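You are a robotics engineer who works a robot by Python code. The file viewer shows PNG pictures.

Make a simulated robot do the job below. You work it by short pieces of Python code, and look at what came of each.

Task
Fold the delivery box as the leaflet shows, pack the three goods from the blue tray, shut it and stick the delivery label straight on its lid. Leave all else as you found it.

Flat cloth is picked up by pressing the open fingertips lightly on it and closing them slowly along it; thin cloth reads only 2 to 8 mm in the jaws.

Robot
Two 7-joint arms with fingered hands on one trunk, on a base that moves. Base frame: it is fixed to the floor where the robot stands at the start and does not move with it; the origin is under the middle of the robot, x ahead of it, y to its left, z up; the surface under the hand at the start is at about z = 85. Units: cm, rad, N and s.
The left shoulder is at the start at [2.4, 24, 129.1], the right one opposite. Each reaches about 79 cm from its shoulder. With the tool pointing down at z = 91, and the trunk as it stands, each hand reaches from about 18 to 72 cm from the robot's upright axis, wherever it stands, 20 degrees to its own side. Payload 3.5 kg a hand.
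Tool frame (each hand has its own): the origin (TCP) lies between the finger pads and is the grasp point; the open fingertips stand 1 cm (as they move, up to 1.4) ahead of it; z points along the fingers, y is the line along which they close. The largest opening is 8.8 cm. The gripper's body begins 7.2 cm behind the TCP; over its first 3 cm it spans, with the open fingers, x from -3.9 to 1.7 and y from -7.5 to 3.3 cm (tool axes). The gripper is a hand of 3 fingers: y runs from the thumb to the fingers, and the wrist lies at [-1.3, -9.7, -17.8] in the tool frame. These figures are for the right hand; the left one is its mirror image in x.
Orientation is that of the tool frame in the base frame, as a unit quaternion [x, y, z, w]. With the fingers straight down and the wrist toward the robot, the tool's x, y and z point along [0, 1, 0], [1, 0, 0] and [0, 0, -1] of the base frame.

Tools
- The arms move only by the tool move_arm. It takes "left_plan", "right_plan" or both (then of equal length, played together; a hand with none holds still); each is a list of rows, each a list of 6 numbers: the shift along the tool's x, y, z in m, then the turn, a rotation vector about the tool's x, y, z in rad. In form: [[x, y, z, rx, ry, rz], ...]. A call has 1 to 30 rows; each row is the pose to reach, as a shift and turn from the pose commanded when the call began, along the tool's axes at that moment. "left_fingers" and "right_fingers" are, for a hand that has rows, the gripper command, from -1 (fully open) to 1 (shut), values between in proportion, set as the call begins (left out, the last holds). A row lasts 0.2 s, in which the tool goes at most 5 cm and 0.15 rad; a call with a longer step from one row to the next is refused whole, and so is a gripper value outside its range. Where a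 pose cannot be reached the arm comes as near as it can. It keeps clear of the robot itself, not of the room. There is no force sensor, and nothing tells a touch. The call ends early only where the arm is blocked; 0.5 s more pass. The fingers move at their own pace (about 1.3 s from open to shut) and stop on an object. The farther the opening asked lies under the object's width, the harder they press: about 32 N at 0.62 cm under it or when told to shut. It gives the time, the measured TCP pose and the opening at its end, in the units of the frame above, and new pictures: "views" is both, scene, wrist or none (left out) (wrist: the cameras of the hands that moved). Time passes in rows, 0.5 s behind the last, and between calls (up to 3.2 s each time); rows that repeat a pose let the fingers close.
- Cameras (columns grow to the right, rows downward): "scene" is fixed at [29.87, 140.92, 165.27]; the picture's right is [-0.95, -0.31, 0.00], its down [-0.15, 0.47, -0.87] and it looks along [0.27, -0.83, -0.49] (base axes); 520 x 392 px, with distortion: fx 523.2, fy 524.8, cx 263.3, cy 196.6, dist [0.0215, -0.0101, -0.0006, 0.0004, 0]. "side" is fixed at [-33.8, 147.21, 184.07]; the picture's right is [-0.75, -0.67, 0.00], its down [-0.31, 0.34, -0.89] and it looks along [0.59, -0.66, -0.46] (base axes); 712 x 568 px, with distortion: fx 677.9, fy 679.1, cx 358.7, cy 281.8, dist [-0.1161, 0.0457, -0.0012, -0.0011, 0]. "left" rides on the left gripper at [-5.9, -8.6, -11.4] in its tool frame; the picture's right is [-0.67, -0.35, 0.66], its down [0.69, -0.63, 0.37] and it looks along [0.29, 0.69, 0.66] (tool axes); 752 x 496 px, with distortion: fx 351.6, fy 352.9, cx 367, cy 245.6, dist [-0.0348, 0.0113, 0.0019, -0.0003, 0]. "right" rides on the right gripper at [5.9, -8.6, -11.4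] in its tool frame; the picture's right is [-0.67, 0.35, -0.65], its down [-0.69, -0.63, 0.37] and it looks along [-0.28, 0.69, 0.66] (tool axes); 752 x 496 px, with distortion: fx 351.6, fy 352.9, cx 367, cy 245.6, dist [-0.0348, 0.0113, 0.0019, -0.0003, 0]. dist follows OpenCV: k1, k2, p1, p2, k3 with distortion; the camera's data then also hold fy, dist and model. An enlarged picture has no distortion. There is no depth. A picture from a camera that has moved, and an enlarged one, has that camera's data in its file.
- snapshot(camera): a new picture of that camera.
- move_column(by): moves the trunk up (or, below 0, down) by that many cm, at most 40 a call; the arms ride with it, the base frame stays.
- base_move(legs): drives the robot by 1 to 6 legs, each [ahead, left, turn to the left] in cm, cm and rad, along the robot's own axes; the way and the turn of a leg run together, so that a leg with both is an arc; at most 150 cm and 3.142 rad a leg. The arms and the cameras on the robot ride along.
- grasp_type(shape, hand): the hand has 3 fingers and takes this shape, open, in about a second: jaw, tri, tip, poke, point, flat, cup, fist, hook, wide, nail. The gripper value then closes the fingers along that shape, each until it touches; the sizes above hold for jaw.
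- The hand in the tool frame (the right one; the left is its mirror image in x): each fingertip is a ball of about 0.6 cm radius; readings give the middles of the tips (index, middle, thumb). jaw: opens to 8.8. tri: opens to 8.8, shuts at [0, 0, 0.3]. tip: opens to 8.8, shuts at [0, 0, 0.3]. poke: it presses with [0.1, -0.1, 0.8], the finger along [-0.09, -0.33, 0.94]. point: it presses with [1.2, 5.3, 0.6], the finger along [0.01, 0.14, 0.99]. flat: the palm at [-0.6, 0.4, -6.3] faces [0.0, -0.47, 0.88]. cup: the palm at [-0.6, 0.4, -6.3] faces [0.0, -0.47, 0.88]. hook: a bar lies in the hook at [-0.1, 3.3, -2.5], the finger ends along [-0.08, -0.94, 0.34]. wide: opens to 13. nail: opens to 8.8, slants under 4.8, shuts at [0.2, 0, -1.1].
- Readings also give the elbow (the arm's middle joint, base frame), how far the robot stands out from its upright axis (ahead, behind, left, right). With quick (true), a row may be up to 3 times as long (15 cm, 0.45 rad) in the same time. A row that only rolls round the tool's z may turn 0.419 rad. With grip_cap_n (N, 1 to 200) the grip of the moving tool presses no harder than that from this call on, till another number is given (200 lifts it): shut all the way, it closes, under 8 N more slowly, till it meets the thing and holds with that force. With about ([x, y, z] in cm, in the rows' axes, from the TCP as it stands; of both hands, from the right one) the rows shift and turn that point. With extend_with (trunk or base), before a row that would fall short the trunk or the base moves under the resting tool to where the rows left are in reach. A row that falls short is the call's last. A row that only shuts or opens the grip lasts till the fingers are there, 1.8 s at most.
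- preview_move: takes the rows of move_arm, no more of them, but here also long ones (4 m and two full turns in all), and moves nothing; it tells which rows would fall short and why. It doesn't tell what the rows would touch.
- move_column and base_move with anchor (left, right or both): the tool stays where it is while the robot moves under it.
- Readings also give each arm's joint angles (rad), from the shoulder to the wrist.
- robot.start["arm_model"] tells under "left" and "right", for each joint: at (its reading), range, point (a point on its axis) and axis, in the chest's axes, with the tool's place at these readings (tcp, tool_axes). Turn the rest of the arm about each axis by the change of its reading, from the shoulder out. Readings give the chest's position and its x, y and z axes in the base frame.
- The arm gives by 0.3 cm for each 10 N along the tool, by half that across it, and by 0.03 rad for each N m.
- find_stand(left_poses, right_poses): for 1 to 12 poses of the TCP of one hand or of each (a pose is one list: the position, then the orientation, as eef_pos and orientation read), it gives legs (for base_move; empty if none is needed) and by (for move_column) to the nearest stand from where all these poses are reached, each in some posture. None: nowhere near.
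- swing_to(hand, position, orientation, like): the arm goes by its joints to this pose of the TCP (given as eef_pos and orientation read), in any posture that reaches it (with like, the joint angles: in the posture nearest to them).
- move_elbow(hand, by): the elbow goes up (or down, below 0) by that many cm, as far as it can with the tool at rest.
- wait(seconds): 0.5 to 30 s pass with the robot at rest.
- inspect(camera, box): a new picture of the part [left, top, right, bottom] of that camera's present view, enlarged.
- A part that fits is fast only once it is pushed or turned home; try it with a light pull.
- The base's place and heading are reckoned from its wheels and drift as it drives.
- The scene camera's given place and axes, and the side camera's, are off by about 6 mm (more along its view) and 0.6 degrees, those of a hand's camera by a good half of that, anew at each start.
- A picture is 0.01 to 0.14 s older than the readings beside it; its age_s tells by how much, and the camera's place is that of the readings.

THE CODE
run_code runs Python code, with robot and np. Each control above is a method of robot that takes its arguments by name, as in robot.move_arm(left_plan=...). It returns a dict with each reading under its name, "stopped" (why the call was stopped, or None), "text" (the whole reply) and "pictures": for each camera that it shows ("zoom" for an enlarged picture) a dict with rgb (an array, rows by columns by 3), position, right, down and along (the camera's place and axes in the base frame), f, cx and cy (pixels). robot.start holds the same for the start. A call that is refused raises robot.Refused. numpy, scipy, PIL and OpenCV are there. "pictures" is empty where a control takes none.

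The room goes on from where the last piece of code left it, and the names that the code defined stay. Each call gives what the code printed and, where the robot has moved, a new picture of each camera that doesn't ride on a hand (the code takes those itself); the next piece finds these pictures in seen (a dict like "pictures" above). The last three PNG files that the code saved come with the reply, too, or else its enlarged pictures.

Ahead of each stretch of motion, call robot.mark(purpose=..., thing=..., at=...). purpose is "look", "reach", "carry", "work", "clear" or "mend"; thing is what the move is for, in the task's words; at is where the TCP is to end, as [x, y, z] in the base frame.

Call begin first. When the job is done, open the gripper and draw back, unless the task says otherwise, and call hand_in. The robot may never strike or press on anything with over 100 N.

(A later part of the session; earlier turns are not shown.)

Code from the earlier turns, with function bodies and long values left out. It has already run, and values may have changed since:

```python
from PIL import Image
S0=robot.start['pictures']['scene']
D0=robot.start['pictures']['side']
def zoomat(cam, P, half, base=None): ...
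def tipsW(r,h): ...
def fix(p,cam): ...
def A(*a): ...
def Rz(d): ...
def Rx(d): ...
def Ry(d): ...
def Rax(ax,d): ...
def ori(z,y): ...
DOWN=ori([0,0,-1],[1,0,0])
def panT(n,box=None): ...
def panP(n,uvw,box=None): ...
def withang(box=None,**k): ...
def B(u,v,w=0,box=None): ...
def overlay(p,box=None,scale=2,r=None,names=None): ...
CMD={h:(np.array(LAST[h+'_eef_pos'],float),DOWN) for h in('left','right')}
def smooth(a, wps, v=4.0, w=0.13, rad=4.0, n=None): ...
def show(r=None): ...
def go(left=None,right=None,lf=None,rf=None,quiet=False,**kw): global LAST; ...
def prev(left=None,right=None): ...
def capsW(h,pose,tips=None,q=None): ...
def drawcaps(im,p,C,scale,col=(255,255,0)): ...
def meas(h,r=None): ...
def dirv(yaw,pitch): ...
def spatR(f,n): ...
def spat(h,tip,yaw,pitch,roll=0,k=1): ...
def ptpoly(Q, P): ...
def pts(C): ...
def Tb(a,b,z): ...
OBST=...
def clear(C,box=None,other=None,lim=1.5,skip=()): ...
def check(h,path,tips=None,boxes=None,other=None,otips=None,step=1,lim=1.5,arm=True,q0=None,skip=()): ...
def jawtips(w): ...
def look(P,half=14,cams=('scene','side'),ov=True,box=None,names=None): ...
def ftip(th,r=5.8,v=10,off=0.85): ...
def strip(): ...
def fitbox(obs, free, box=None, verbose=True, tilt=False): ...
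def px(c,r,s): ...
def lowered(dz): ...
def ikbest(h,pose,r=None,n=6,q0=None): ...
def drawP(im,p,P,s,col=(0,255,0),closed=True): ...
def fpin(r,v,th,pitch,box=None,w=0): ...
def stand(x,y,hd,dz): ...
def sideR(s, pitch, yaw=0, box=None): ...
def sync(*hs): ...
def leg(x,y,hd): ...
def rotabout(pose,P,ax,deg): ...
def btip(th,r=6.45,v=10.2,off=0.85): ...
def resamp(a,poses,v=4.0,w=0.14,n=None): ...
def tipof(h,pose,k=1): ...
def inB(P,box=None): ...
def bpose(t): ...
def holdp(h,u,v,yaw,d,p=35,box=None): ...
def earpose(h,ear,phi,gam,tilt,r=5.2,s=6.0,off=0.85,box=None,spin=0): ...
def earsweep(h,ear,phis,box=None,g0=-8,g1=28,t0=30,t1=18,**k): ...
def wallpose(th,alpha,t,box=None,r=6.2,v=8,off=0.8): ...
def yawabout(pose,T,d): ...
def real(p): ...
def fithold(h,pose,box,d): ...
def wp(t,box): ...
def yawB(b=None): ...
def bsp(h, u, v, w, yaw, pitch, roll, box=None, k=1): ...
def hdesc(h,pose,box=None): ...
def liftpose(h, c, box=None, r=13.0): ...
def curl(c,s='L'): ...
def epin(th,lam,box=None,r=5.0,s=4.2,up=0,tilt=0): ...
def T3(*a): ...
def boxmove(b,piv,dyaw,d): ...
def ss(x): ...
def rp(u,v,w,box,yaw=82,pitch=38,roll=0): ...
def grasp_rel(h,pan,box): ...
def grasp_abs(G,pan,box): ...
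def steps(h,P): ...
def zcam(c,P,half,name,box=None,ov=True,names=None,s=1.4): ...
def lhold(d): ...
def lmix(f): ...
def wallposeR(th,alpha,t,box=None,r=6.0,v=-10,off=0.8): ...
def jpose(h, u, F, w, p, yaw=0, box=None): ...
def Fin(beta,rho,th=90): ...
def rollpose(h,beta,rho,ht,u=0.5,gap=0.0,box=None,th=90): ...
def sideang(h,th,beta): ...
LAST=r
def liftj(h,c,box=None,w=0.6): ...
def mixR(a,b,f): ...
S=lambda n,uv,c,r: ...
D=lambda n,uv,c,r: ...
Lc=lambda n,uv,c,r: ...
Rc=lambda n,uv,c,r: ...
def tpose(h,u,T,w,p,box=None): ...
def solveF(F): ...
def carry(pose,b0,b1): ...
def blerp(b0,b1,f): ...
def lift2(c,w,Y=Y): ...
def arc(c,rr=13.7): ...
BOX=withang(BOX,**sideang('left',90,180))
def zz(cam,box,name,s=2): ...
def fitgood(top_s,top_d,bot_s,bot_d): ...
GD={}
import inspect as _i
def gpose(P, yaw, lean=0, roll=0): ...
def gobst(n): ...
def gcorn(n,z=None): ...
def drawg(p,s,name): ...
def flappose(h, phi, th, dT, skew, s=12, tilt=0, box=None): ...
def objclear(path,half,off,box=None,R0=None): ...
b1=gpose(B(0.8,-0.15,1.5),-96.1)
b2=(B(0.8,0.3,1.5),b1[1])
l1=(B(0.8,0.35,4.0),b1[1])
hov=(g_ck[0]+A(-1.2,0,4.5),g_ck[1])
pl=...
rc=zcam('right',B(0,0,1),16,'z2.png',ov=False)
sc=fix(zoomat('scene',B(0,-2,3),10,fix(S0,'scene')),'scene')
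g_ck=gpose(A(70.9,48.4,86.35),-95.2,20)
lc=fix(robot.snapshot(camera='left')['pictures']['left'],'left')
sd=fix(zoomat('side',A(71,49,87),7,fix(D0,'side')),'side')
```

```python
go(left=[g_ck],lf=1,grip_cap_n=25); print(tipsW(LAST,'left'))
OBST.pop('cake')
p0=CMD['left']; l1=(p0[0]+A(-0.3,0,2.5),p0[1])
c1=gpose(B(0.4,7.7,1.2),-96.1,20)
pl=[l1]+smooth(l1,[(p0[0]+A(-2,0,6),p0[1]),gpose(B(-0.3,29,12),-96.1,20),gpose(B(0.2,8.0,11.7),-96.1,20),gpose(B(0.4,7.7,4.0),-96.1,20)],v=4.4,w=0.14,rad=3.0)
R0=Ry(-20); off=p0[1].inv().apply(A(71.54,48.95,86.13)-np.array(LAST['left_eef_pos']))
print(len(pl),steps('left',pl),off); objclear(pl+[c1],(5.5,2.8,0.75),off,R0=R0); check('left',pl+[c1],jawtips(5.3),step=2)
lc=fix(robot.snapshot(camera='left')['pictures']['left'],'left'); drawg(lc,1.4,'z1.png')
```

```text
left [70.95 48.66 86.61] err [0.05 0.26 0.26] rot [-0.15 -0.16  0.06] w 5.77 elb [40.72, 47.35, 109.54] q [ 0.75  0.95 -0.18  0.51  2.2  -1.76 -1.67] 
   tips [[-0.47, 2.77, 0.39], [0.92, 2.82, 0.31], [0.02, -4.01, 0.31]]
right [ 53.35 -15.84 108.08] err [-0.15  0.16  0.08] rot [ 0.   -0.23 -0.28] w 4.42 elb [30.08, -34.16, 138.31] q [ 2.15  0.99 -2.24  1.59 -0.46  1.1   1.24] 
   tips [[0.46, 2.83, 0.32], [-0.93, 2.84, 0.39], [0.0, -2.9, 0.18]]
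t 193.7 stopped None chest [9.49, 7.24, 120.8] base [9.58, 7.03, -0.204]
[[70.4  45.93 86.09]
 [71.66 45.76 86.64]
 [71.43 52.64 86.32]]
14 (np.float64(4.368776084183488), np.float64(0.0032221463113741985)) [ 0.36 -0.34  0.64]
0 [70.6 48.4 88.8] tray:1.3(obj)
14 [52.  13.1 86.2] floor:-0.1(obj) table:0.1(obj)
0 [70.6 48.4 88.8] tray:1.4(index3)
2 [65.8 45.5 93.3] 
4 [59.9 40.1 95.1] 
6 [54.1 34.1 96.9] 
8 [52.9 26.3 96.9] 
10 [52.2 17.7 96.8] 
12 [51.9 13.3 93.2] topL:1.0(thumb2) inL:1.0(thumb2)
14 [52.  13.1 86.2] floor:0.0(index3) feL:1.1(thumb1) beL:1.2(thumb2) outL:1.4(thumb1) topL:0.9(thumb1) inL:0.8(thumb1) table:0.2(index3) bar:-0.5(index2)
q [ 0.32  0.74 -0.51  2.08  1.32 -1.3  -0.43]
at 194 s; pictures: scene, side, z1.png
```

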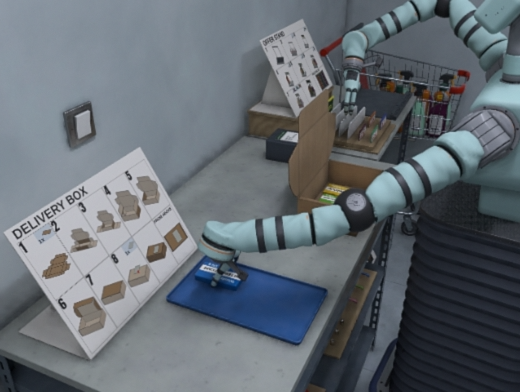

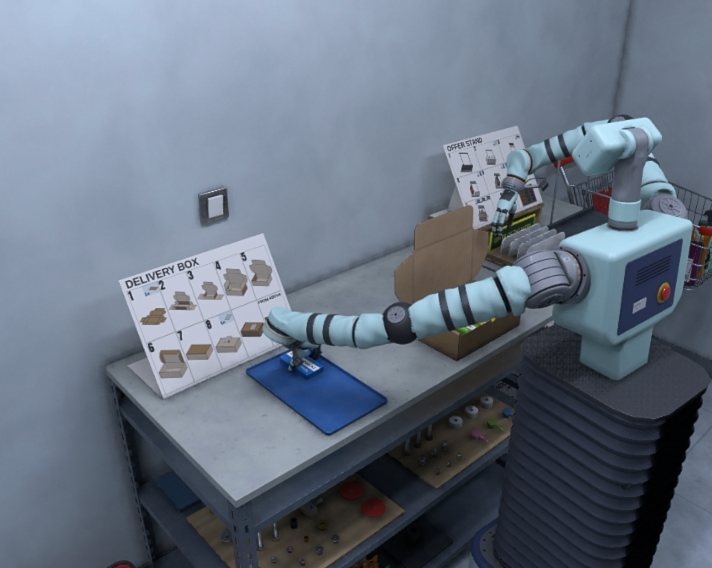

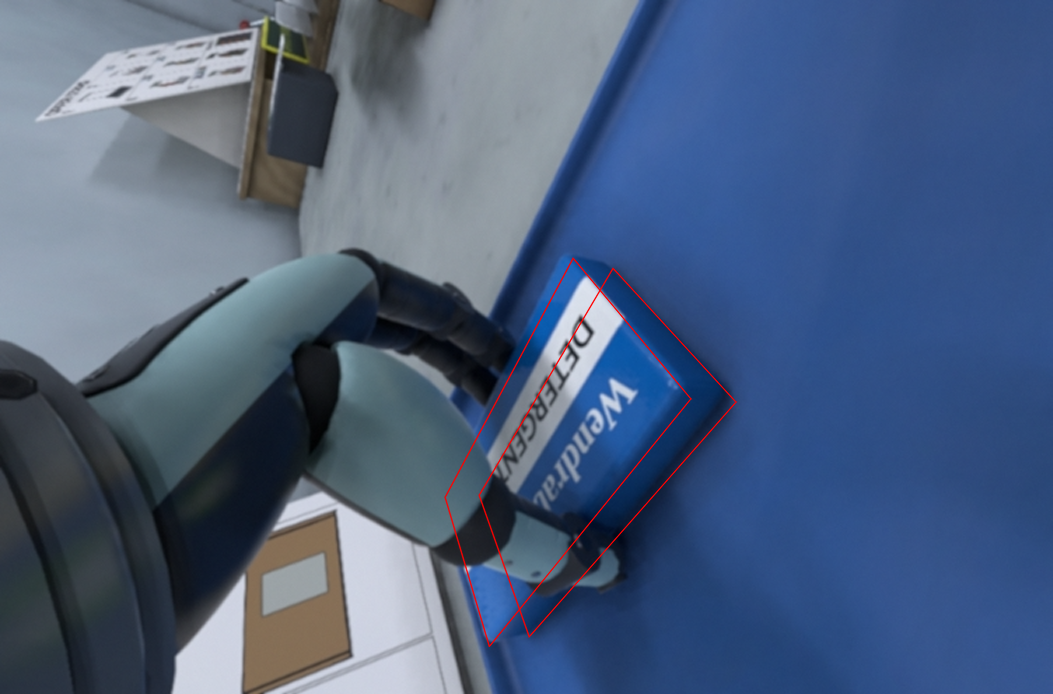

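```python
c1=gpose(B(0.4,7.85,1.25),-96.1,20)
robot.mark(purpose='carry',thing='detergent cake into the delivery box',at=list(c1[0]))
go(left=pl)
rc=zcam('right',B(0,4,1),14,'z2.png',ov=False); drawg(rc,1.4,'z2.png'); lc=fix(robot.snapshot(camera='left')['pictures']['left'],'left'); Image.fromarray(overlay(lc,None,1.4,LAST,None)).save('z1.png')
print([inB(t) for t in tipsW(LAST,'left')])
```

```text
left [52.19 13.21 89.03] err [ 0.17  0.1  -0.02] rot [-0.12 -0.18  0.14] w 5.52 elb [33.63, 48.16, 101.5] q [ 0.4   0.86 -0.56  2.14  1.36 -1.25 -0.34] 
   tips [[-0.58, 2.61, 0.32], [0.85, 2.66, 0.32], [-0.01, -3.77, 0.31]]
right [ 53.33 -15.95 108.17] err [-0.17  0.05  0.17] rot [ 0.   -0.11 -0.17] w 4.42 elb [30.08, -34.16, 138.31] q [ 2.15  0.98 -2.24  1.59 -0.46  1.1   1.24] 
   tips [[0.46, 2.83, 0.32], [-0.93, 2.84, 0.39], [0.0, -2.9, 0.18]]
t 197.6 stopped None chest [9.47, 7.23, 120.83] base [9.58, 7.03, -0.204]
[array([0.14, 5.2 , 3.48]), array([1.48, 5.16, 3.98]), array([ 0.65, 11.58,  3.68])]
at 198 s; pictures: scene, side, z2.png, z1.png
```

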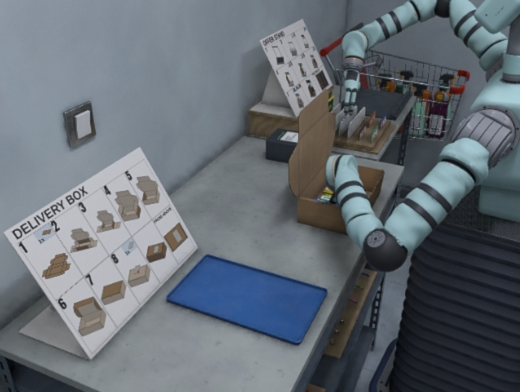

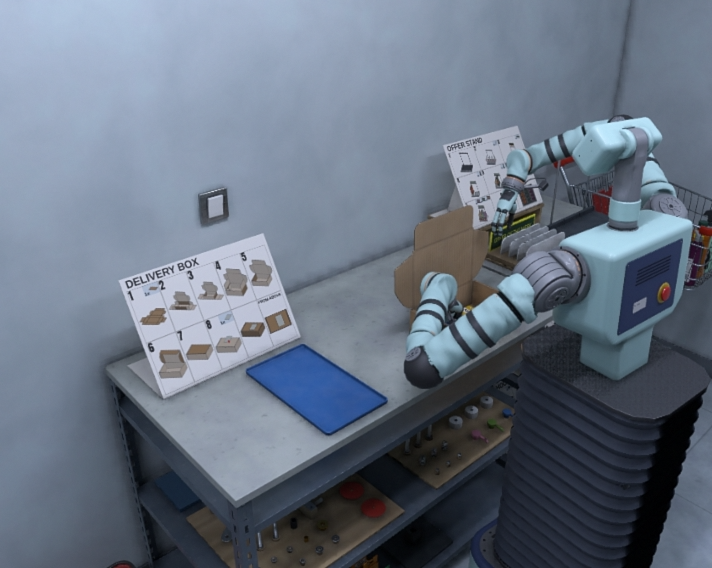

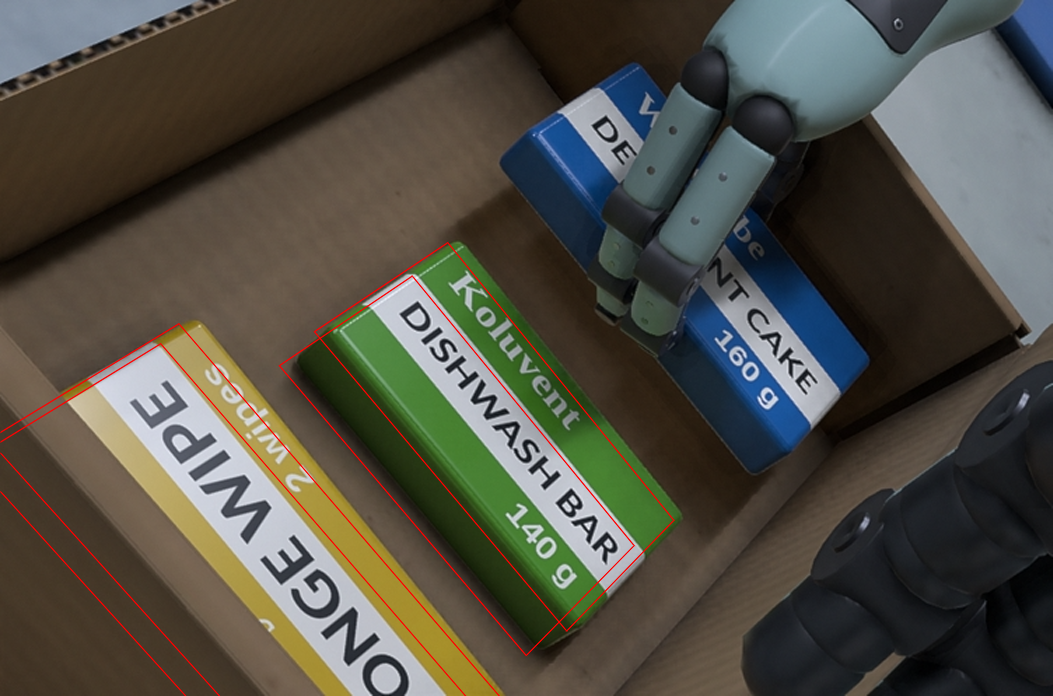

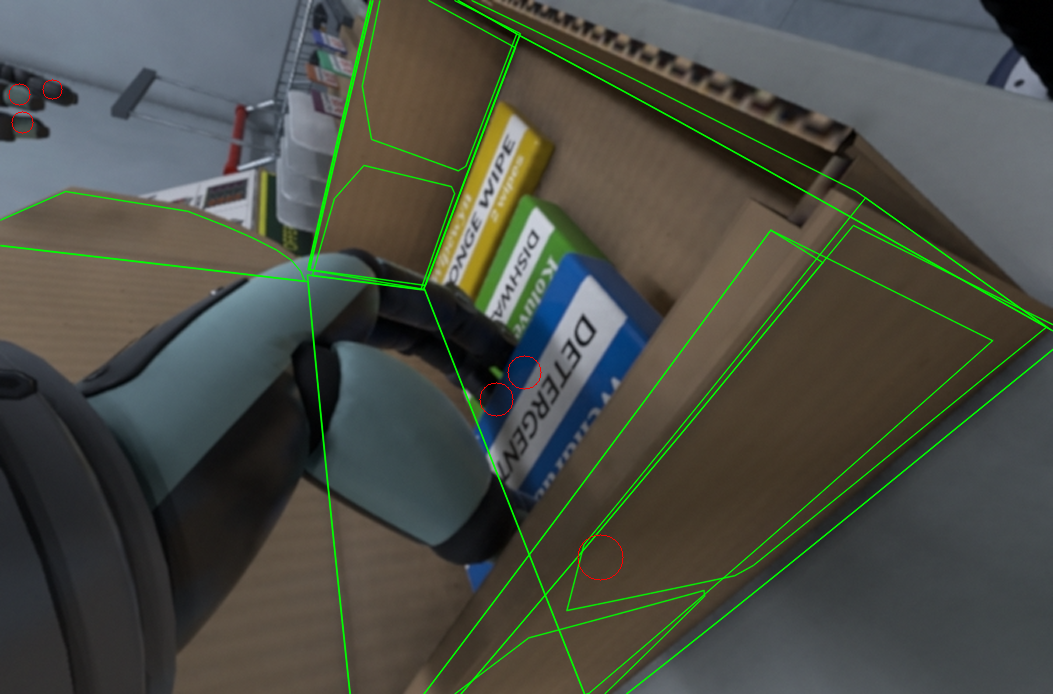

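```python
c1=gpose(B(0.35,7.7,1.25),-96.1,20)
robot.mark(purpose='carry',thing='detergent cake into the delivery box',at=list(c1[0]))
go(left=[(B(0.35,7.7,2.0),c1[1]),c1],quiet=True); print(inB(LAST['left_eef_pos']))
robot.mark(purpose='clear',thing='detergent cake',at=list(B(0.35,8.0,1.3)))
go(left=[(B(0.35,7.72,1.3),c1[1]),(B(0.35,7.85,1.3),c1[1]),(B(0.35,8.0,1.4),c1[1])],lf=1-2*6.3/8.8)
print([inB(t) for t in tipsW(LAST,'left')])
GD['cake']=np.r_[B(1.0,8.35,0)[:2],-6.1,10.9,5.6,86.65,85.15]; OBST['cake']=gobst('cake')
rc=zcam('right',B(0,4,1),14,'z2.png',ov=False); drawg(rc,1.4,'z2.png'); lc=fix(robot.snapshot(camera='left')['pictures']['left'],'left'); drawg(lc,1.4,'z1.png')
```

```text
[0.34 7.86 1.46]
left [51.86 13.6  86.54] err [-0.14  0.18  0.09] rot [-0.13 -0.29  0.14] w 6.35 elb [32.54, 48.03, 101.09] q [ 0.36  0.84 -0.58  2.1   1.31 -1.2  -0.4 ] 
   tips [[-0.51, 3.57, 0.38], [0.92, 3.56, 0.32], [0.02, -3.56, 0.27]]
right [ 53.32 -15.95 108.18] err [-0.18  0.05  0.18] rot [ 0.   -0.23 -0.28] w 4.42 elb [30.08, -34.16, 138.31] q [ 2.15  0.98 -2.24  1.58 -0.46  1.1   1.24] 
   tips [[0.46, 2.83, 0.32], [-0.93, 2.84, 0.39], [0.0, -2.9, 0.18]]
t 200.9 stopped None chest [9.59, 7.12, 120.86] base [9.58, 7.03, -0.204]
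[array([-0.14,  4.6 ,  0.96]), array([1.18, 4.61, 1.52]), array([ 0.3 , 11.73,  1.24])]
at 201 s; pictures: scene, side, z2.png, z1.png
```

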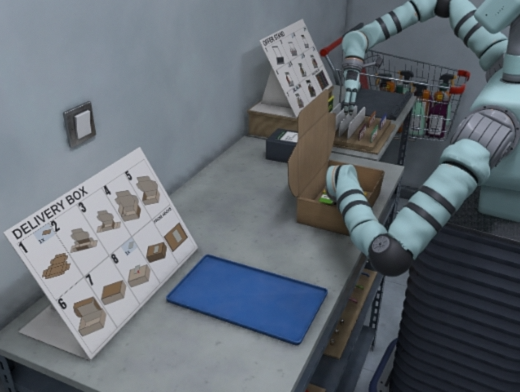

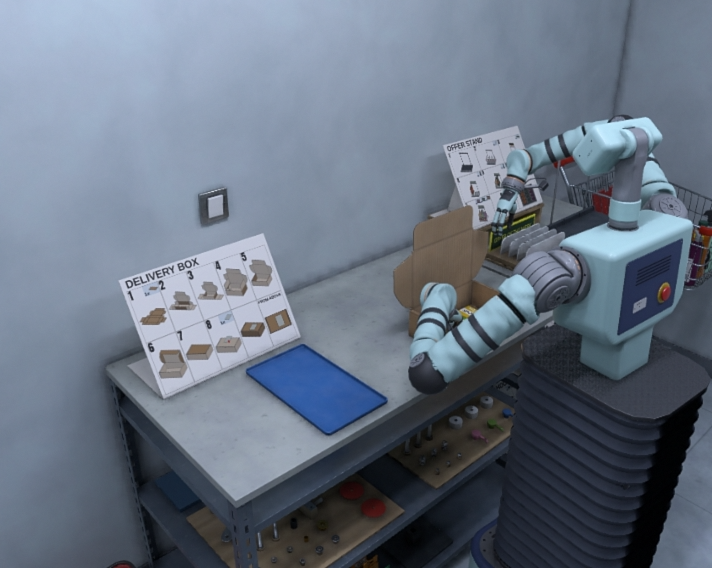

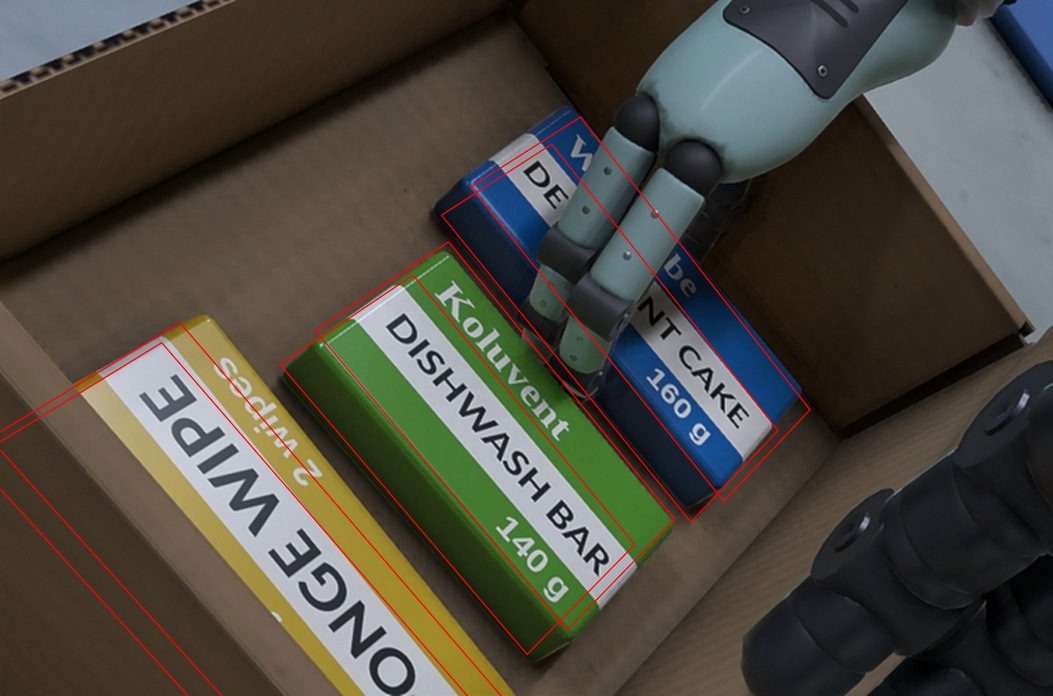

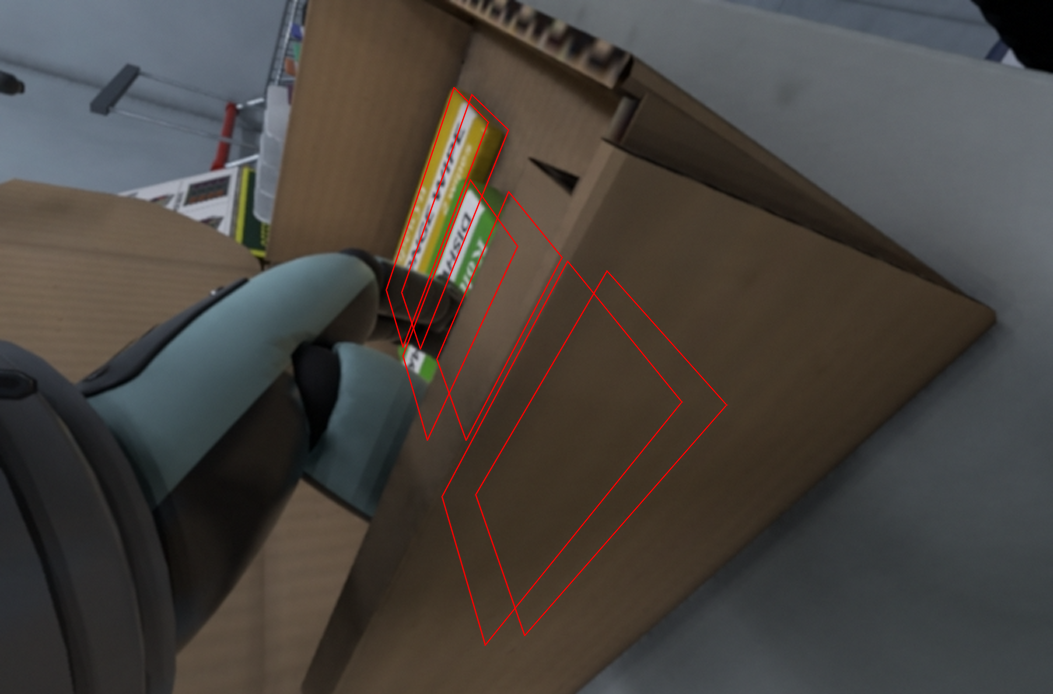

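```python
def wr(h,phi,th,yaw,w,dT=5.3,s=11,swiv=0,gap=0.72,box=None):
    # thumb on the outer face of the lid flap; yaw: angle of the jaw axis from the lid's outer normal (90 = pointing inboard); swiv: turn about the jaw axis, wrist toward the robot
    n='flL' if h=='left' else 'flR'; sg=1 if h=='left' else -1
    b=withang(box,lid=th,**{n:phi}); _,RL=panT('lid',b)
    es,eo,ei=RL.apply([1,0,0]),RL.apply([0,0,-1]),RL.apply([0,-sg,0])
    k=np.radians(yaw); y=np.cos(k)*eo+np.sin(k)*ei
    Rt=Rax(RL.apply([0,1,0]),-swiv)*ori(-es,y)
    T=panP(n,[16.5+s,sg*(12.45+dT),-gap],b)
    return (T-Rt.apply([0,-w/2-0.62,0.3]),Rt),b
def corner(h,th,phi,v,k,w,pitch,yaw=0,box=None,gap=0.72):
    b=withang(box,lid=th,tuck=phi,flL=88,flR=88); T=panP('tuck',[33.2+k,v,-gap],b)
    R=b['R']*Rz(yaw)*Ry(pitch-90)*DOWN
    return (T-R.apply([0,-w/2-0.62,0.3]),R),b
KP={'left':[('ins',wr('left',0,0,130,3.0,gap=1.0),3.0),('A',wr('left',56,0,65,3.0),3.0),('B',wr('left',97,0,68,0.2),.2),('C',wr('left',95,42,72,0.2,swiv=-10),.2),
            ('t0',corner('left',42,0,-3,5.5,6,90),6),('t1',corner('left',42,100,-3,5,6,85),6),('t2',corner('left',66,106,-3,5,6,65),6)],
    'right':[('ins',wr('right',0,0,130,3.0,gap=1.0),3.0),('A',wr('right',56,0,65,3.0),3.0),('B',wr('right',97,0,68,0.2),.2),('C',wr('right',95,42,72,0.2,swiv=40),.2)]}
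for h in KP:
    for nm,(g,b),w in KP[h]: print(h,nm,g[0].round(1),'z',g[1].apply([0,0,1]),'y',g[1].apply([0,1,0]),clear(capsW(h,g,jawtips(w)),b,lim=0.8))
for st in[(9.58,7.03,-0.204,-8),(9.58,7.03,-0.204,0),(5,8,-0.11,0),(3,8,-0.11,-4)]:
    rr=stand(*st) if st[3]!=-8 else LAST; print(st)
    for h in KP:
        q=None; o=[]
        for nm,(g,b),w in KP[h]:
            e,q,el=ikbest(h,g,rr,q0=q); o.append(f'{nm}:{e}/{q[3]:.2f}/{q[5]:.2f}')
        print('  ',h,' '.join(o))
```

```text
left ins [ 61.5  20.6 104.3] z [-0.04  0.   -1.  ] y [-0.72 -0.69  0.03] lid:0.4(middle1) tuck:0.7(middle1) flL:0.2(thumb2)
left A [ 58.6  18.8 104.4] z [-0.04  0.   -1.  ] y [ 0.32 -0.95 -0.02] lid:-0.5(middle1) tuck:-0.2(middle1) flL:-0.0(thumb2)
left B [ 56.4  16.8 104.5] z [-0.04  0.   -1.  ] y [ 0.27 -0.96 -0.02] flL:-0.3(middle3)
left C [49.9 17.7 98.5] z [ 0.49 -0.05 -0.87] y [ 0.17 -0.97  0.15] tuck:0.7(body) flL:-0.2(middle3)
left t0 [ 49.4   2.6 110.9] z [ 0.  0. -1.] y [ 0.99 -0.11  0.  ] tuck:-0.0(thumb2)
left t1 [ 48.6   2.7 103.2] z [ 0.09 -0.01 -1.  ] y [ 0.99 -0.11  0.09] lid:0.2(index3) tuck:-0.0(thumb2)
left t2 [46.   3.  97.5] z [ 0.42 -0.04 -0.91] y [ 0.9  -0.1   0.42] lid:-0.1(index3) tuck:-0.0(thumb2)
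right ins [ 58.1 -11.5 104.3] z [-0.04  0.   -1.  ] y [-0.56  0.83  0.03] lid:0.4(middle1) tuck:0.7(middle1) flR:0.2(thumb2)
right A [ 55.6  -9.2 104.4] z [-0.04  0.   -1.  ] y [ 0.52  0.86 -0.02] lid:-0.5(middle1) tuck:-0.2(middle1) flR:-0.0(thumb2)
right B [ 53.8  -6.7 104.5] z [-0.04  0.   -1.  ] y [ 0.47  0.88 -0.02] flR:-0.3(middle3)
right C [47.1 -6.2 98.4] z [ 0.98 -0.1  -0.18] y [0.16 0.94 0.3 ] flR:-0.2(middle3)
(9.58, 7.03, -0.204, -8)
   left ins:0.0/1.30/-2.27 A:0.0/1.94/-1.53 B:0.0/2.01/-1.53 C:0.47/2.49/-1.79 t0:0.0/2.20/-2.50 t1:0.0/2.28/-2.55 t2:0.0/2.34/-2.84
   right ins:0.0/0.97/1.75 A:0.0/1.75/0.47 B:0.0/1.81/0.43 C:0.0/2.33/-1.60
(9.58, 7.03, -0.204, 0)
   left ins:0.0/0.55/-2.52 A:0.0/1.56/-1.94 B:0.0/1.64/-1.95 C:0.0/2.12/-1.43 t0:0.0/1.92/-2.59 t1:0.0/1.95/-2.23 t2:0.0/1.99/-1.86
   right ins:0.0/1.08/1.52 A:0.0/1.81/0.24 B:0.0/1.87/0.19 C:0.0/2.11/-1.71
(5, 8, -0.11, 0)
   left ins:2.61/0.20/-2.12 A:0.0/1.31/-0.64 B:0.0/1.40/-0.59 C:0.0/1.99/0.45 t0:0.0/1.78/1.68 t1:0.0/1.80/1.56 t2:0.0/1.83/1.40
   right ins:0.0/0.59/1.88 A:0.0/1.58/0.43 B:0.0/1.65/0.38 C:0.0/2.01/-1.59
(3, 8, -0.11, -4)
   left ins:3.73/0.20/-2.16 A:0.0/1.22/-0.78 B:0.0/1.32/-0.72 C:0.0/1.98/0.36 t0:0.0/1.71/1.47 t1:0.0/1.78/1.46 t2:0.0/1.87/1.37
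   right ins:0.24/0.20/2.31 A:0.0/1.51/0.53 B:0.0/1.58/0.49 C:0.0/2.09/-1.50
at 201 s; pictures: none, as the robot has not moved
```

```python
robot.mark(purpose='clear',thing='detergent cake',at=list(B(0.2,7.2,11.5)))
go(left=[(B(0.35,7.8,2.6),c1[1]),(B(0.2,7.2,4.5),c1[1])],quiet=True)
LAST=robot.move_column(by=7); sync('left','right'); show()
print(inB(LAST['left_eef_pos']),LAST['chest axes'])
o=look(B(4,0,14),20,cams=('scene','side')); sc,sd=o['scene'],o['side']
rc=fix(robot.snapshot(camera='right')['pictures']['right'],'right'); Image.fromarray(overlay(rc,None,1.4,LAST,None)).save('z3.png')
```

```text
left [51.69 12.7  96.5 ] err [0. 0. 0.] rot [0. 0. 0.] w 6.18 elb [37.26, 49.73, 116.57] q [ 0.65  1.05 -0.94  2.11  1.3  -0.93 -0.24] 
   tips [[-0.47, 3.73, 0.29], [0.96, 3.84, 0.32], [0.1, -3.89, 0.27]]
right [ 53.34 -15.96 115.26] err [0. 0. 0.] rot [0. 0. 0.] w 4.42 elb [29.15, -36.05, 141.09] q [ 1.88  1.02 -1.9   1.5  -0.78  1.22  1.4 ] 
   tips [[0.46, 2.83, 0.32], [-0.93, 2.84, 0.39], [0.0, -2.9, 0.18]]
t 203.4 stopped None chest [7.89, 7.43, 127.83] base [9.58, 7.03, -0.204]
[ 0.12  7.25 11.45] [[0.9791, -0.201, -0.0307], [0.201, 0.9796, 0.0], [0.0301, -0.0062, 0.9995]]
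at 203 s; pictures: scene, side, z1.png, z2.png, z3.png
```

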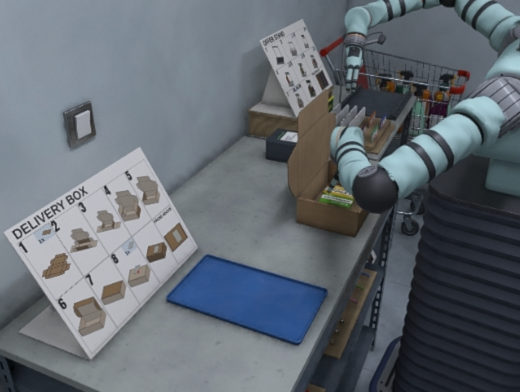

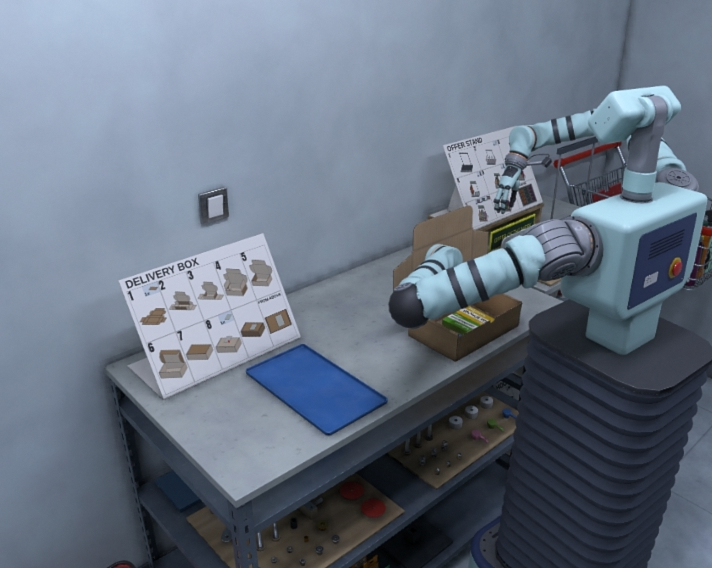

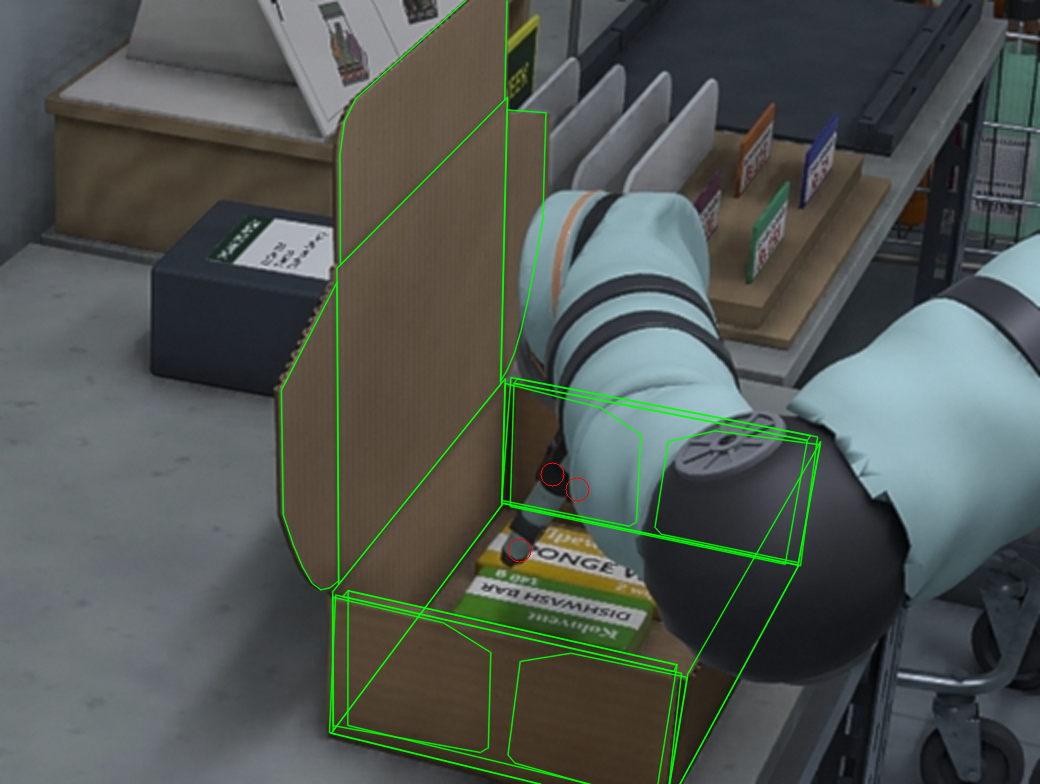

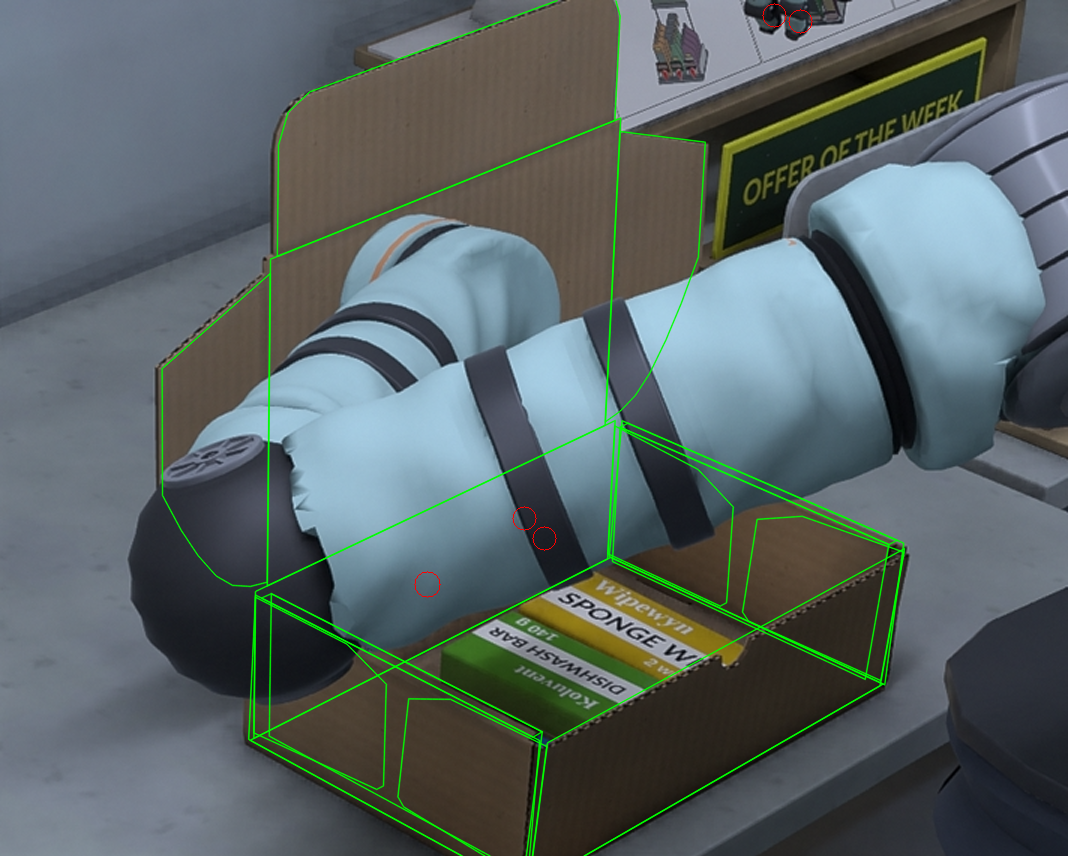

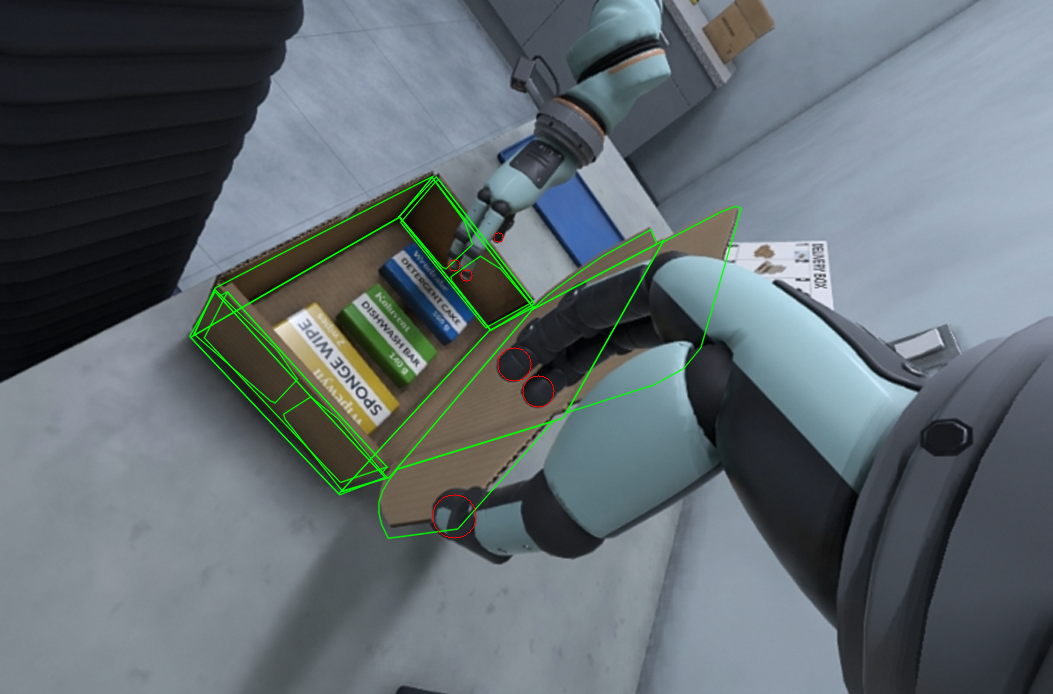

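```python
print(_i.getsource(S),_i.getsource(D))
obs=[S('flL',(30,19.4),278,388),S('flL',(23.7,19.4),279,514),S('flR',(30,-19.4),544,112),S('flL',(32.5,12.45),333,282),
     D('flL',(30,19.4),158,368),D('flR',(30,-19.4),704,143),D('flL',(32.5,12.45),265,273),D('floor',(8.55,13.5),246,738),D('floor',(-8.55,-13.5),882,686),S('floor',(8.55,13.5),328,733)]
b=fitbox(obs,['x','y','yaw','lid'])
BOX.update(b); BOX['ang']['front']=85
hl=wr('left',0,0,130,3.4,dT=5.4,gap=1.1)[0]; hr=wr('right',0,0,130,3.4,dT=5.4,gap=1.1)[0]
print(hl[0],hr[0],BOX['ang'])
```

```text
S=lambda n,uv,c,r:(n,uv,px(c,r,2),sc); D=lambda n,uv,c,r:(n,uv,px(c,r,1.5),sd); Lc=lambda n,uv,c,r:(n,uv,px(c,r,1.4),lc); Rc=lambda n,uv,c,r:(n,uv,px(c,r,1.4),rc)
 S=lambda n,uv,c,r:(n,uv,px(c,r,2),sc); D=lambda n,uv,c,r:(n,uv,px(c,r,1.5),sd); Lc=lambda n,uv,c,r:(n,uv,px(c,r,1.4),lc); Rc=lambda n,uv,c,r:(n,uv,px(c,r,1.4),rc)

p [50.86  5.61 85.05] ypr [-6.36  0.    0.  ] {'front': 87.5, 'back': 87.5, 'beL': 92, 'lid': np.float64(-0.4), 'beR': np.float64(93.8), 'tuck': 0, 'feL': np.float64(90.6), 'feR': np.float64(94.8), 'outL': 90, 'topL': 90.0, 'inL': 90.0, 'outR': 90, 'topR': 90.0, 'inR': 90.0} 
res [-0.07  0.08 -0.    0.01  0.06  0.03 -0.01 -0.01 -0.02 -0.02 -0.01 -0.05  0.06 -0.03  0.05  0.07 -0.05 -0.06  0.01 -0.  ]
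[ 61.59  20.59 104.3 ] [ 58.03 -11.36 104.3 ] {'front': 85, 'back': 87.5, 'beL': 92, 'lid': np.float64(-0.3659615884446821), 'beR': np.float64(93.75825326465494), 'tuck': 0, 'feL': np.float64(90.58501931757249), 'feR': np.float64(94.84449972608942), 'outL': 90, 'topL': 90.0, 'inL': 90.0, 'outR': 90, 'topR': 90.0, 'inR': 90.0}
at 203 s; pictures: none, as the robot has not moved
```

```python
DT=5.4
INS={h:wr(h,0,0,130,3.4,dT=DT,gap=1.1)[0] for h in('left','right')}
HOV={h:(INS[h][0]+A(0.2,0,5.3),INS[h][1]) for h in INS}
p0=CMD['left']
pl=smooth(p0,[(B(2.0,14,23.5),mixR(p0[1],HOV['left'][1],0.6)),(HOV['left'][0]+A(-1.5,0.5,0.3),HOV['left'][1]),HOV['left']],v=4.2,w=0.14,rad=2.5)
r0=CMD['right']
pr=smooth(r0,[(HOV['right'][0]+A(-1.5,-1.0,1.5),HOV['right'][1]),HOV['right']],v=4.2,w=0.14,rad=2,n=len(pl))
print(len(pl),steps('left',pl),steps('right',pr))
check('left',pl+[INS['left']],jawtips(3.4)); check('right',pr+[INS['right']],jawtips(3.4))
SK=57
def phaseA(h): return [wr(h,ph,0,min(130,180-ph-SK),2.8,dT=DT)[0] for ph in np.linspace(0,53,8)]
def phaseB(h): return [wr(h,ph,0,70,w,dT=DT)[0] for ph,w in((62,1.8),(72,1.0),(82,0.4),(92,.25),(98,.25))]
def phaseC(h,sw): return [wr(h,98-4*f,42*f,70+6*f,.25,dT=DT,swiv=sw*f)[0] for f in np.linspace(0,1,7)[1:]]
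L=pl[1::3]+[INS['left']]+phaseA('left')[1::2]+phaseB('left')[1::2]+phaseC('left',-5)[1::2]
R_=pr[1::3]+[INS['right']]+phaseA('right')[1::2]+phaseB('right')[1::2]+phaseC('right',38)[1::2]
r=prev(left=L,right=R_)
```

```text
7 (np.float64(4.001196676382776), np.float64(0.1382988043391866)) (np.float64(2.1137670166008213), np.float64(0.10443226856579839))
0 [52.4 14.4 99.5] 
1 [ 53.1  16.2 103. ] 
2 [ 53.8  17.9 106. ] 
3 [ 54.9  19.3 108.4] 
4 [ 56.9  20.1 109.1] 
5 [ 59.4  20.8 109.7] 
6 [ 61.8  20.6 109.6] lid:1.1(middle3) tuck:0.8(middle1) flL:0.8(middle3)
7 [ 61.6  20.6 104.3] lid:0.5(middle1) tuck:0.7(middle1) flL:0.2(thumb2)
q [ 1.12  0.87 -0.97  1.13  2.72 -2.09 -0.98]
0 [ 53.9 -15.4 114.6] 
1 [ 54.5 -14.7 113.8] 
2 [ 55.  -14.2 113.2] 
3 [ 55.6 -13.6 112.5] 
4 [ 56.1 -13.  111.9] 
5 [ 56.9 -12.3 111. ] 
6 [ 58.2 -11.4 109.6] lid:1.1(middle3) tuck:0.8(middle1) flR:0.8(middle3)
7 [ 58.  -11.4 104.3] lid:0.5(middle1) tuck:0.7(middle1) flR:0.2(thumb2)
q [ 1.63  0.45 -1.92  0.73 -0.96  1.81  0.57]
every row is in reach
left fingertips at the last pose, as now bent (base frame): [[50.1, 14.1, 98.4], [51.3, 14.2, 99.2], [49.8, 21.7, 97.8]]
right fingertips at the last pose, as now bent (base frame): [[47.7, -3.4, 98.3], [48.1, -3.7, 99.6], [46.8, -9.0, 97.4]]
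at 203 s; pictures: scene, side
```

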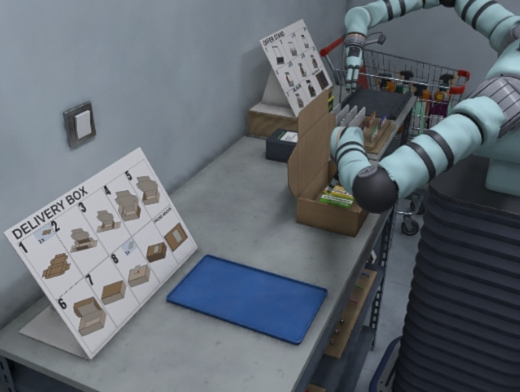

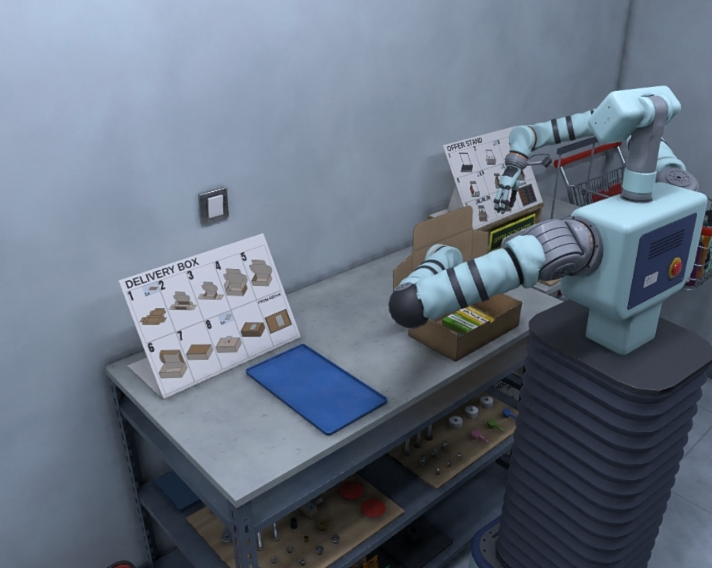

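```python
robot.mark(purpose='reach',thing="delivery box: lid's side flaps",at=list(INS['left'][0]))
go(left=pl,right=pr,lf=1-2*3.4/8.8,rf=1-2*3.4/8.8,grip_cap_n=200)
for h in('left','right'):
    n='flL' if h=='left' else 'flR'; p,R=panT(n); print(h,[R.inv().apply(t-p).round(2) for t in tipsW(LAST,h)])
lc=fix(robot.snapshot(camera='left')['pictures']['left'],'left'); rc=fix(robot.snapshot(camera='right')['pictures']['right'],'right')
Image.fromarray(overlay(lc,None,1.4,LAST,None)).save('z1.png'); Image.fromarray(overlay(rc,None,1.4,LAST,None)).save('z2.png')
sc=fix(zoomat('scene',B(8,0,22),14,fix(S0,'scene')),'scene'); Image.fromarray(overlay(sc,None,2,LAST,None)).save('z3.png')
```

```text
left [ 62.15  20.52 109.39] err [ 0.36 -0.07 -0.21] rot [ 0.17  0.32 -0.31] w 3.45 elb [46.14, 41.32, 126.67] q [ 1.25  0.94 -1.06  1.16  2.86 -2.13 -0.93] 
   tips [[-0.47, 2.23, 0.25], [0.88, 2.31, 0.28], [0.01, -2.46, 0.2]]
right [ 58.58 -11.43 109.47] err [ 0.35 -0.07 -0.13] rot [-0.27  0.27  0.08] w 3.24 elb [37.76, -24.5, 133.64] q [ 1.72  0.49 -1.91  0.77 -0.98  1.89  0.58] 
   tips [[0.55, 2.21, 0.42], [-0.88, 2.29, 0.46], [-0.03, -2.42, 0.26]]
t 206.1 stopped None chest [8.14, 7.37, 127.91] base [9.58, 7.03, -0.204]
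left [array([32.66, 14.67,  1.95]), array([32.62, 13.74,  0.97]), array([32.72, 17.94, -1.45])]
right [array([ 32.56, -14.74,   2.01]), array([ 32.52, -13.76,   0.96]), array([ 32.74, -17.91,  -1.42])]
at 206 s; pictures: scene, side, z1.png, z2.png, z3.png
```

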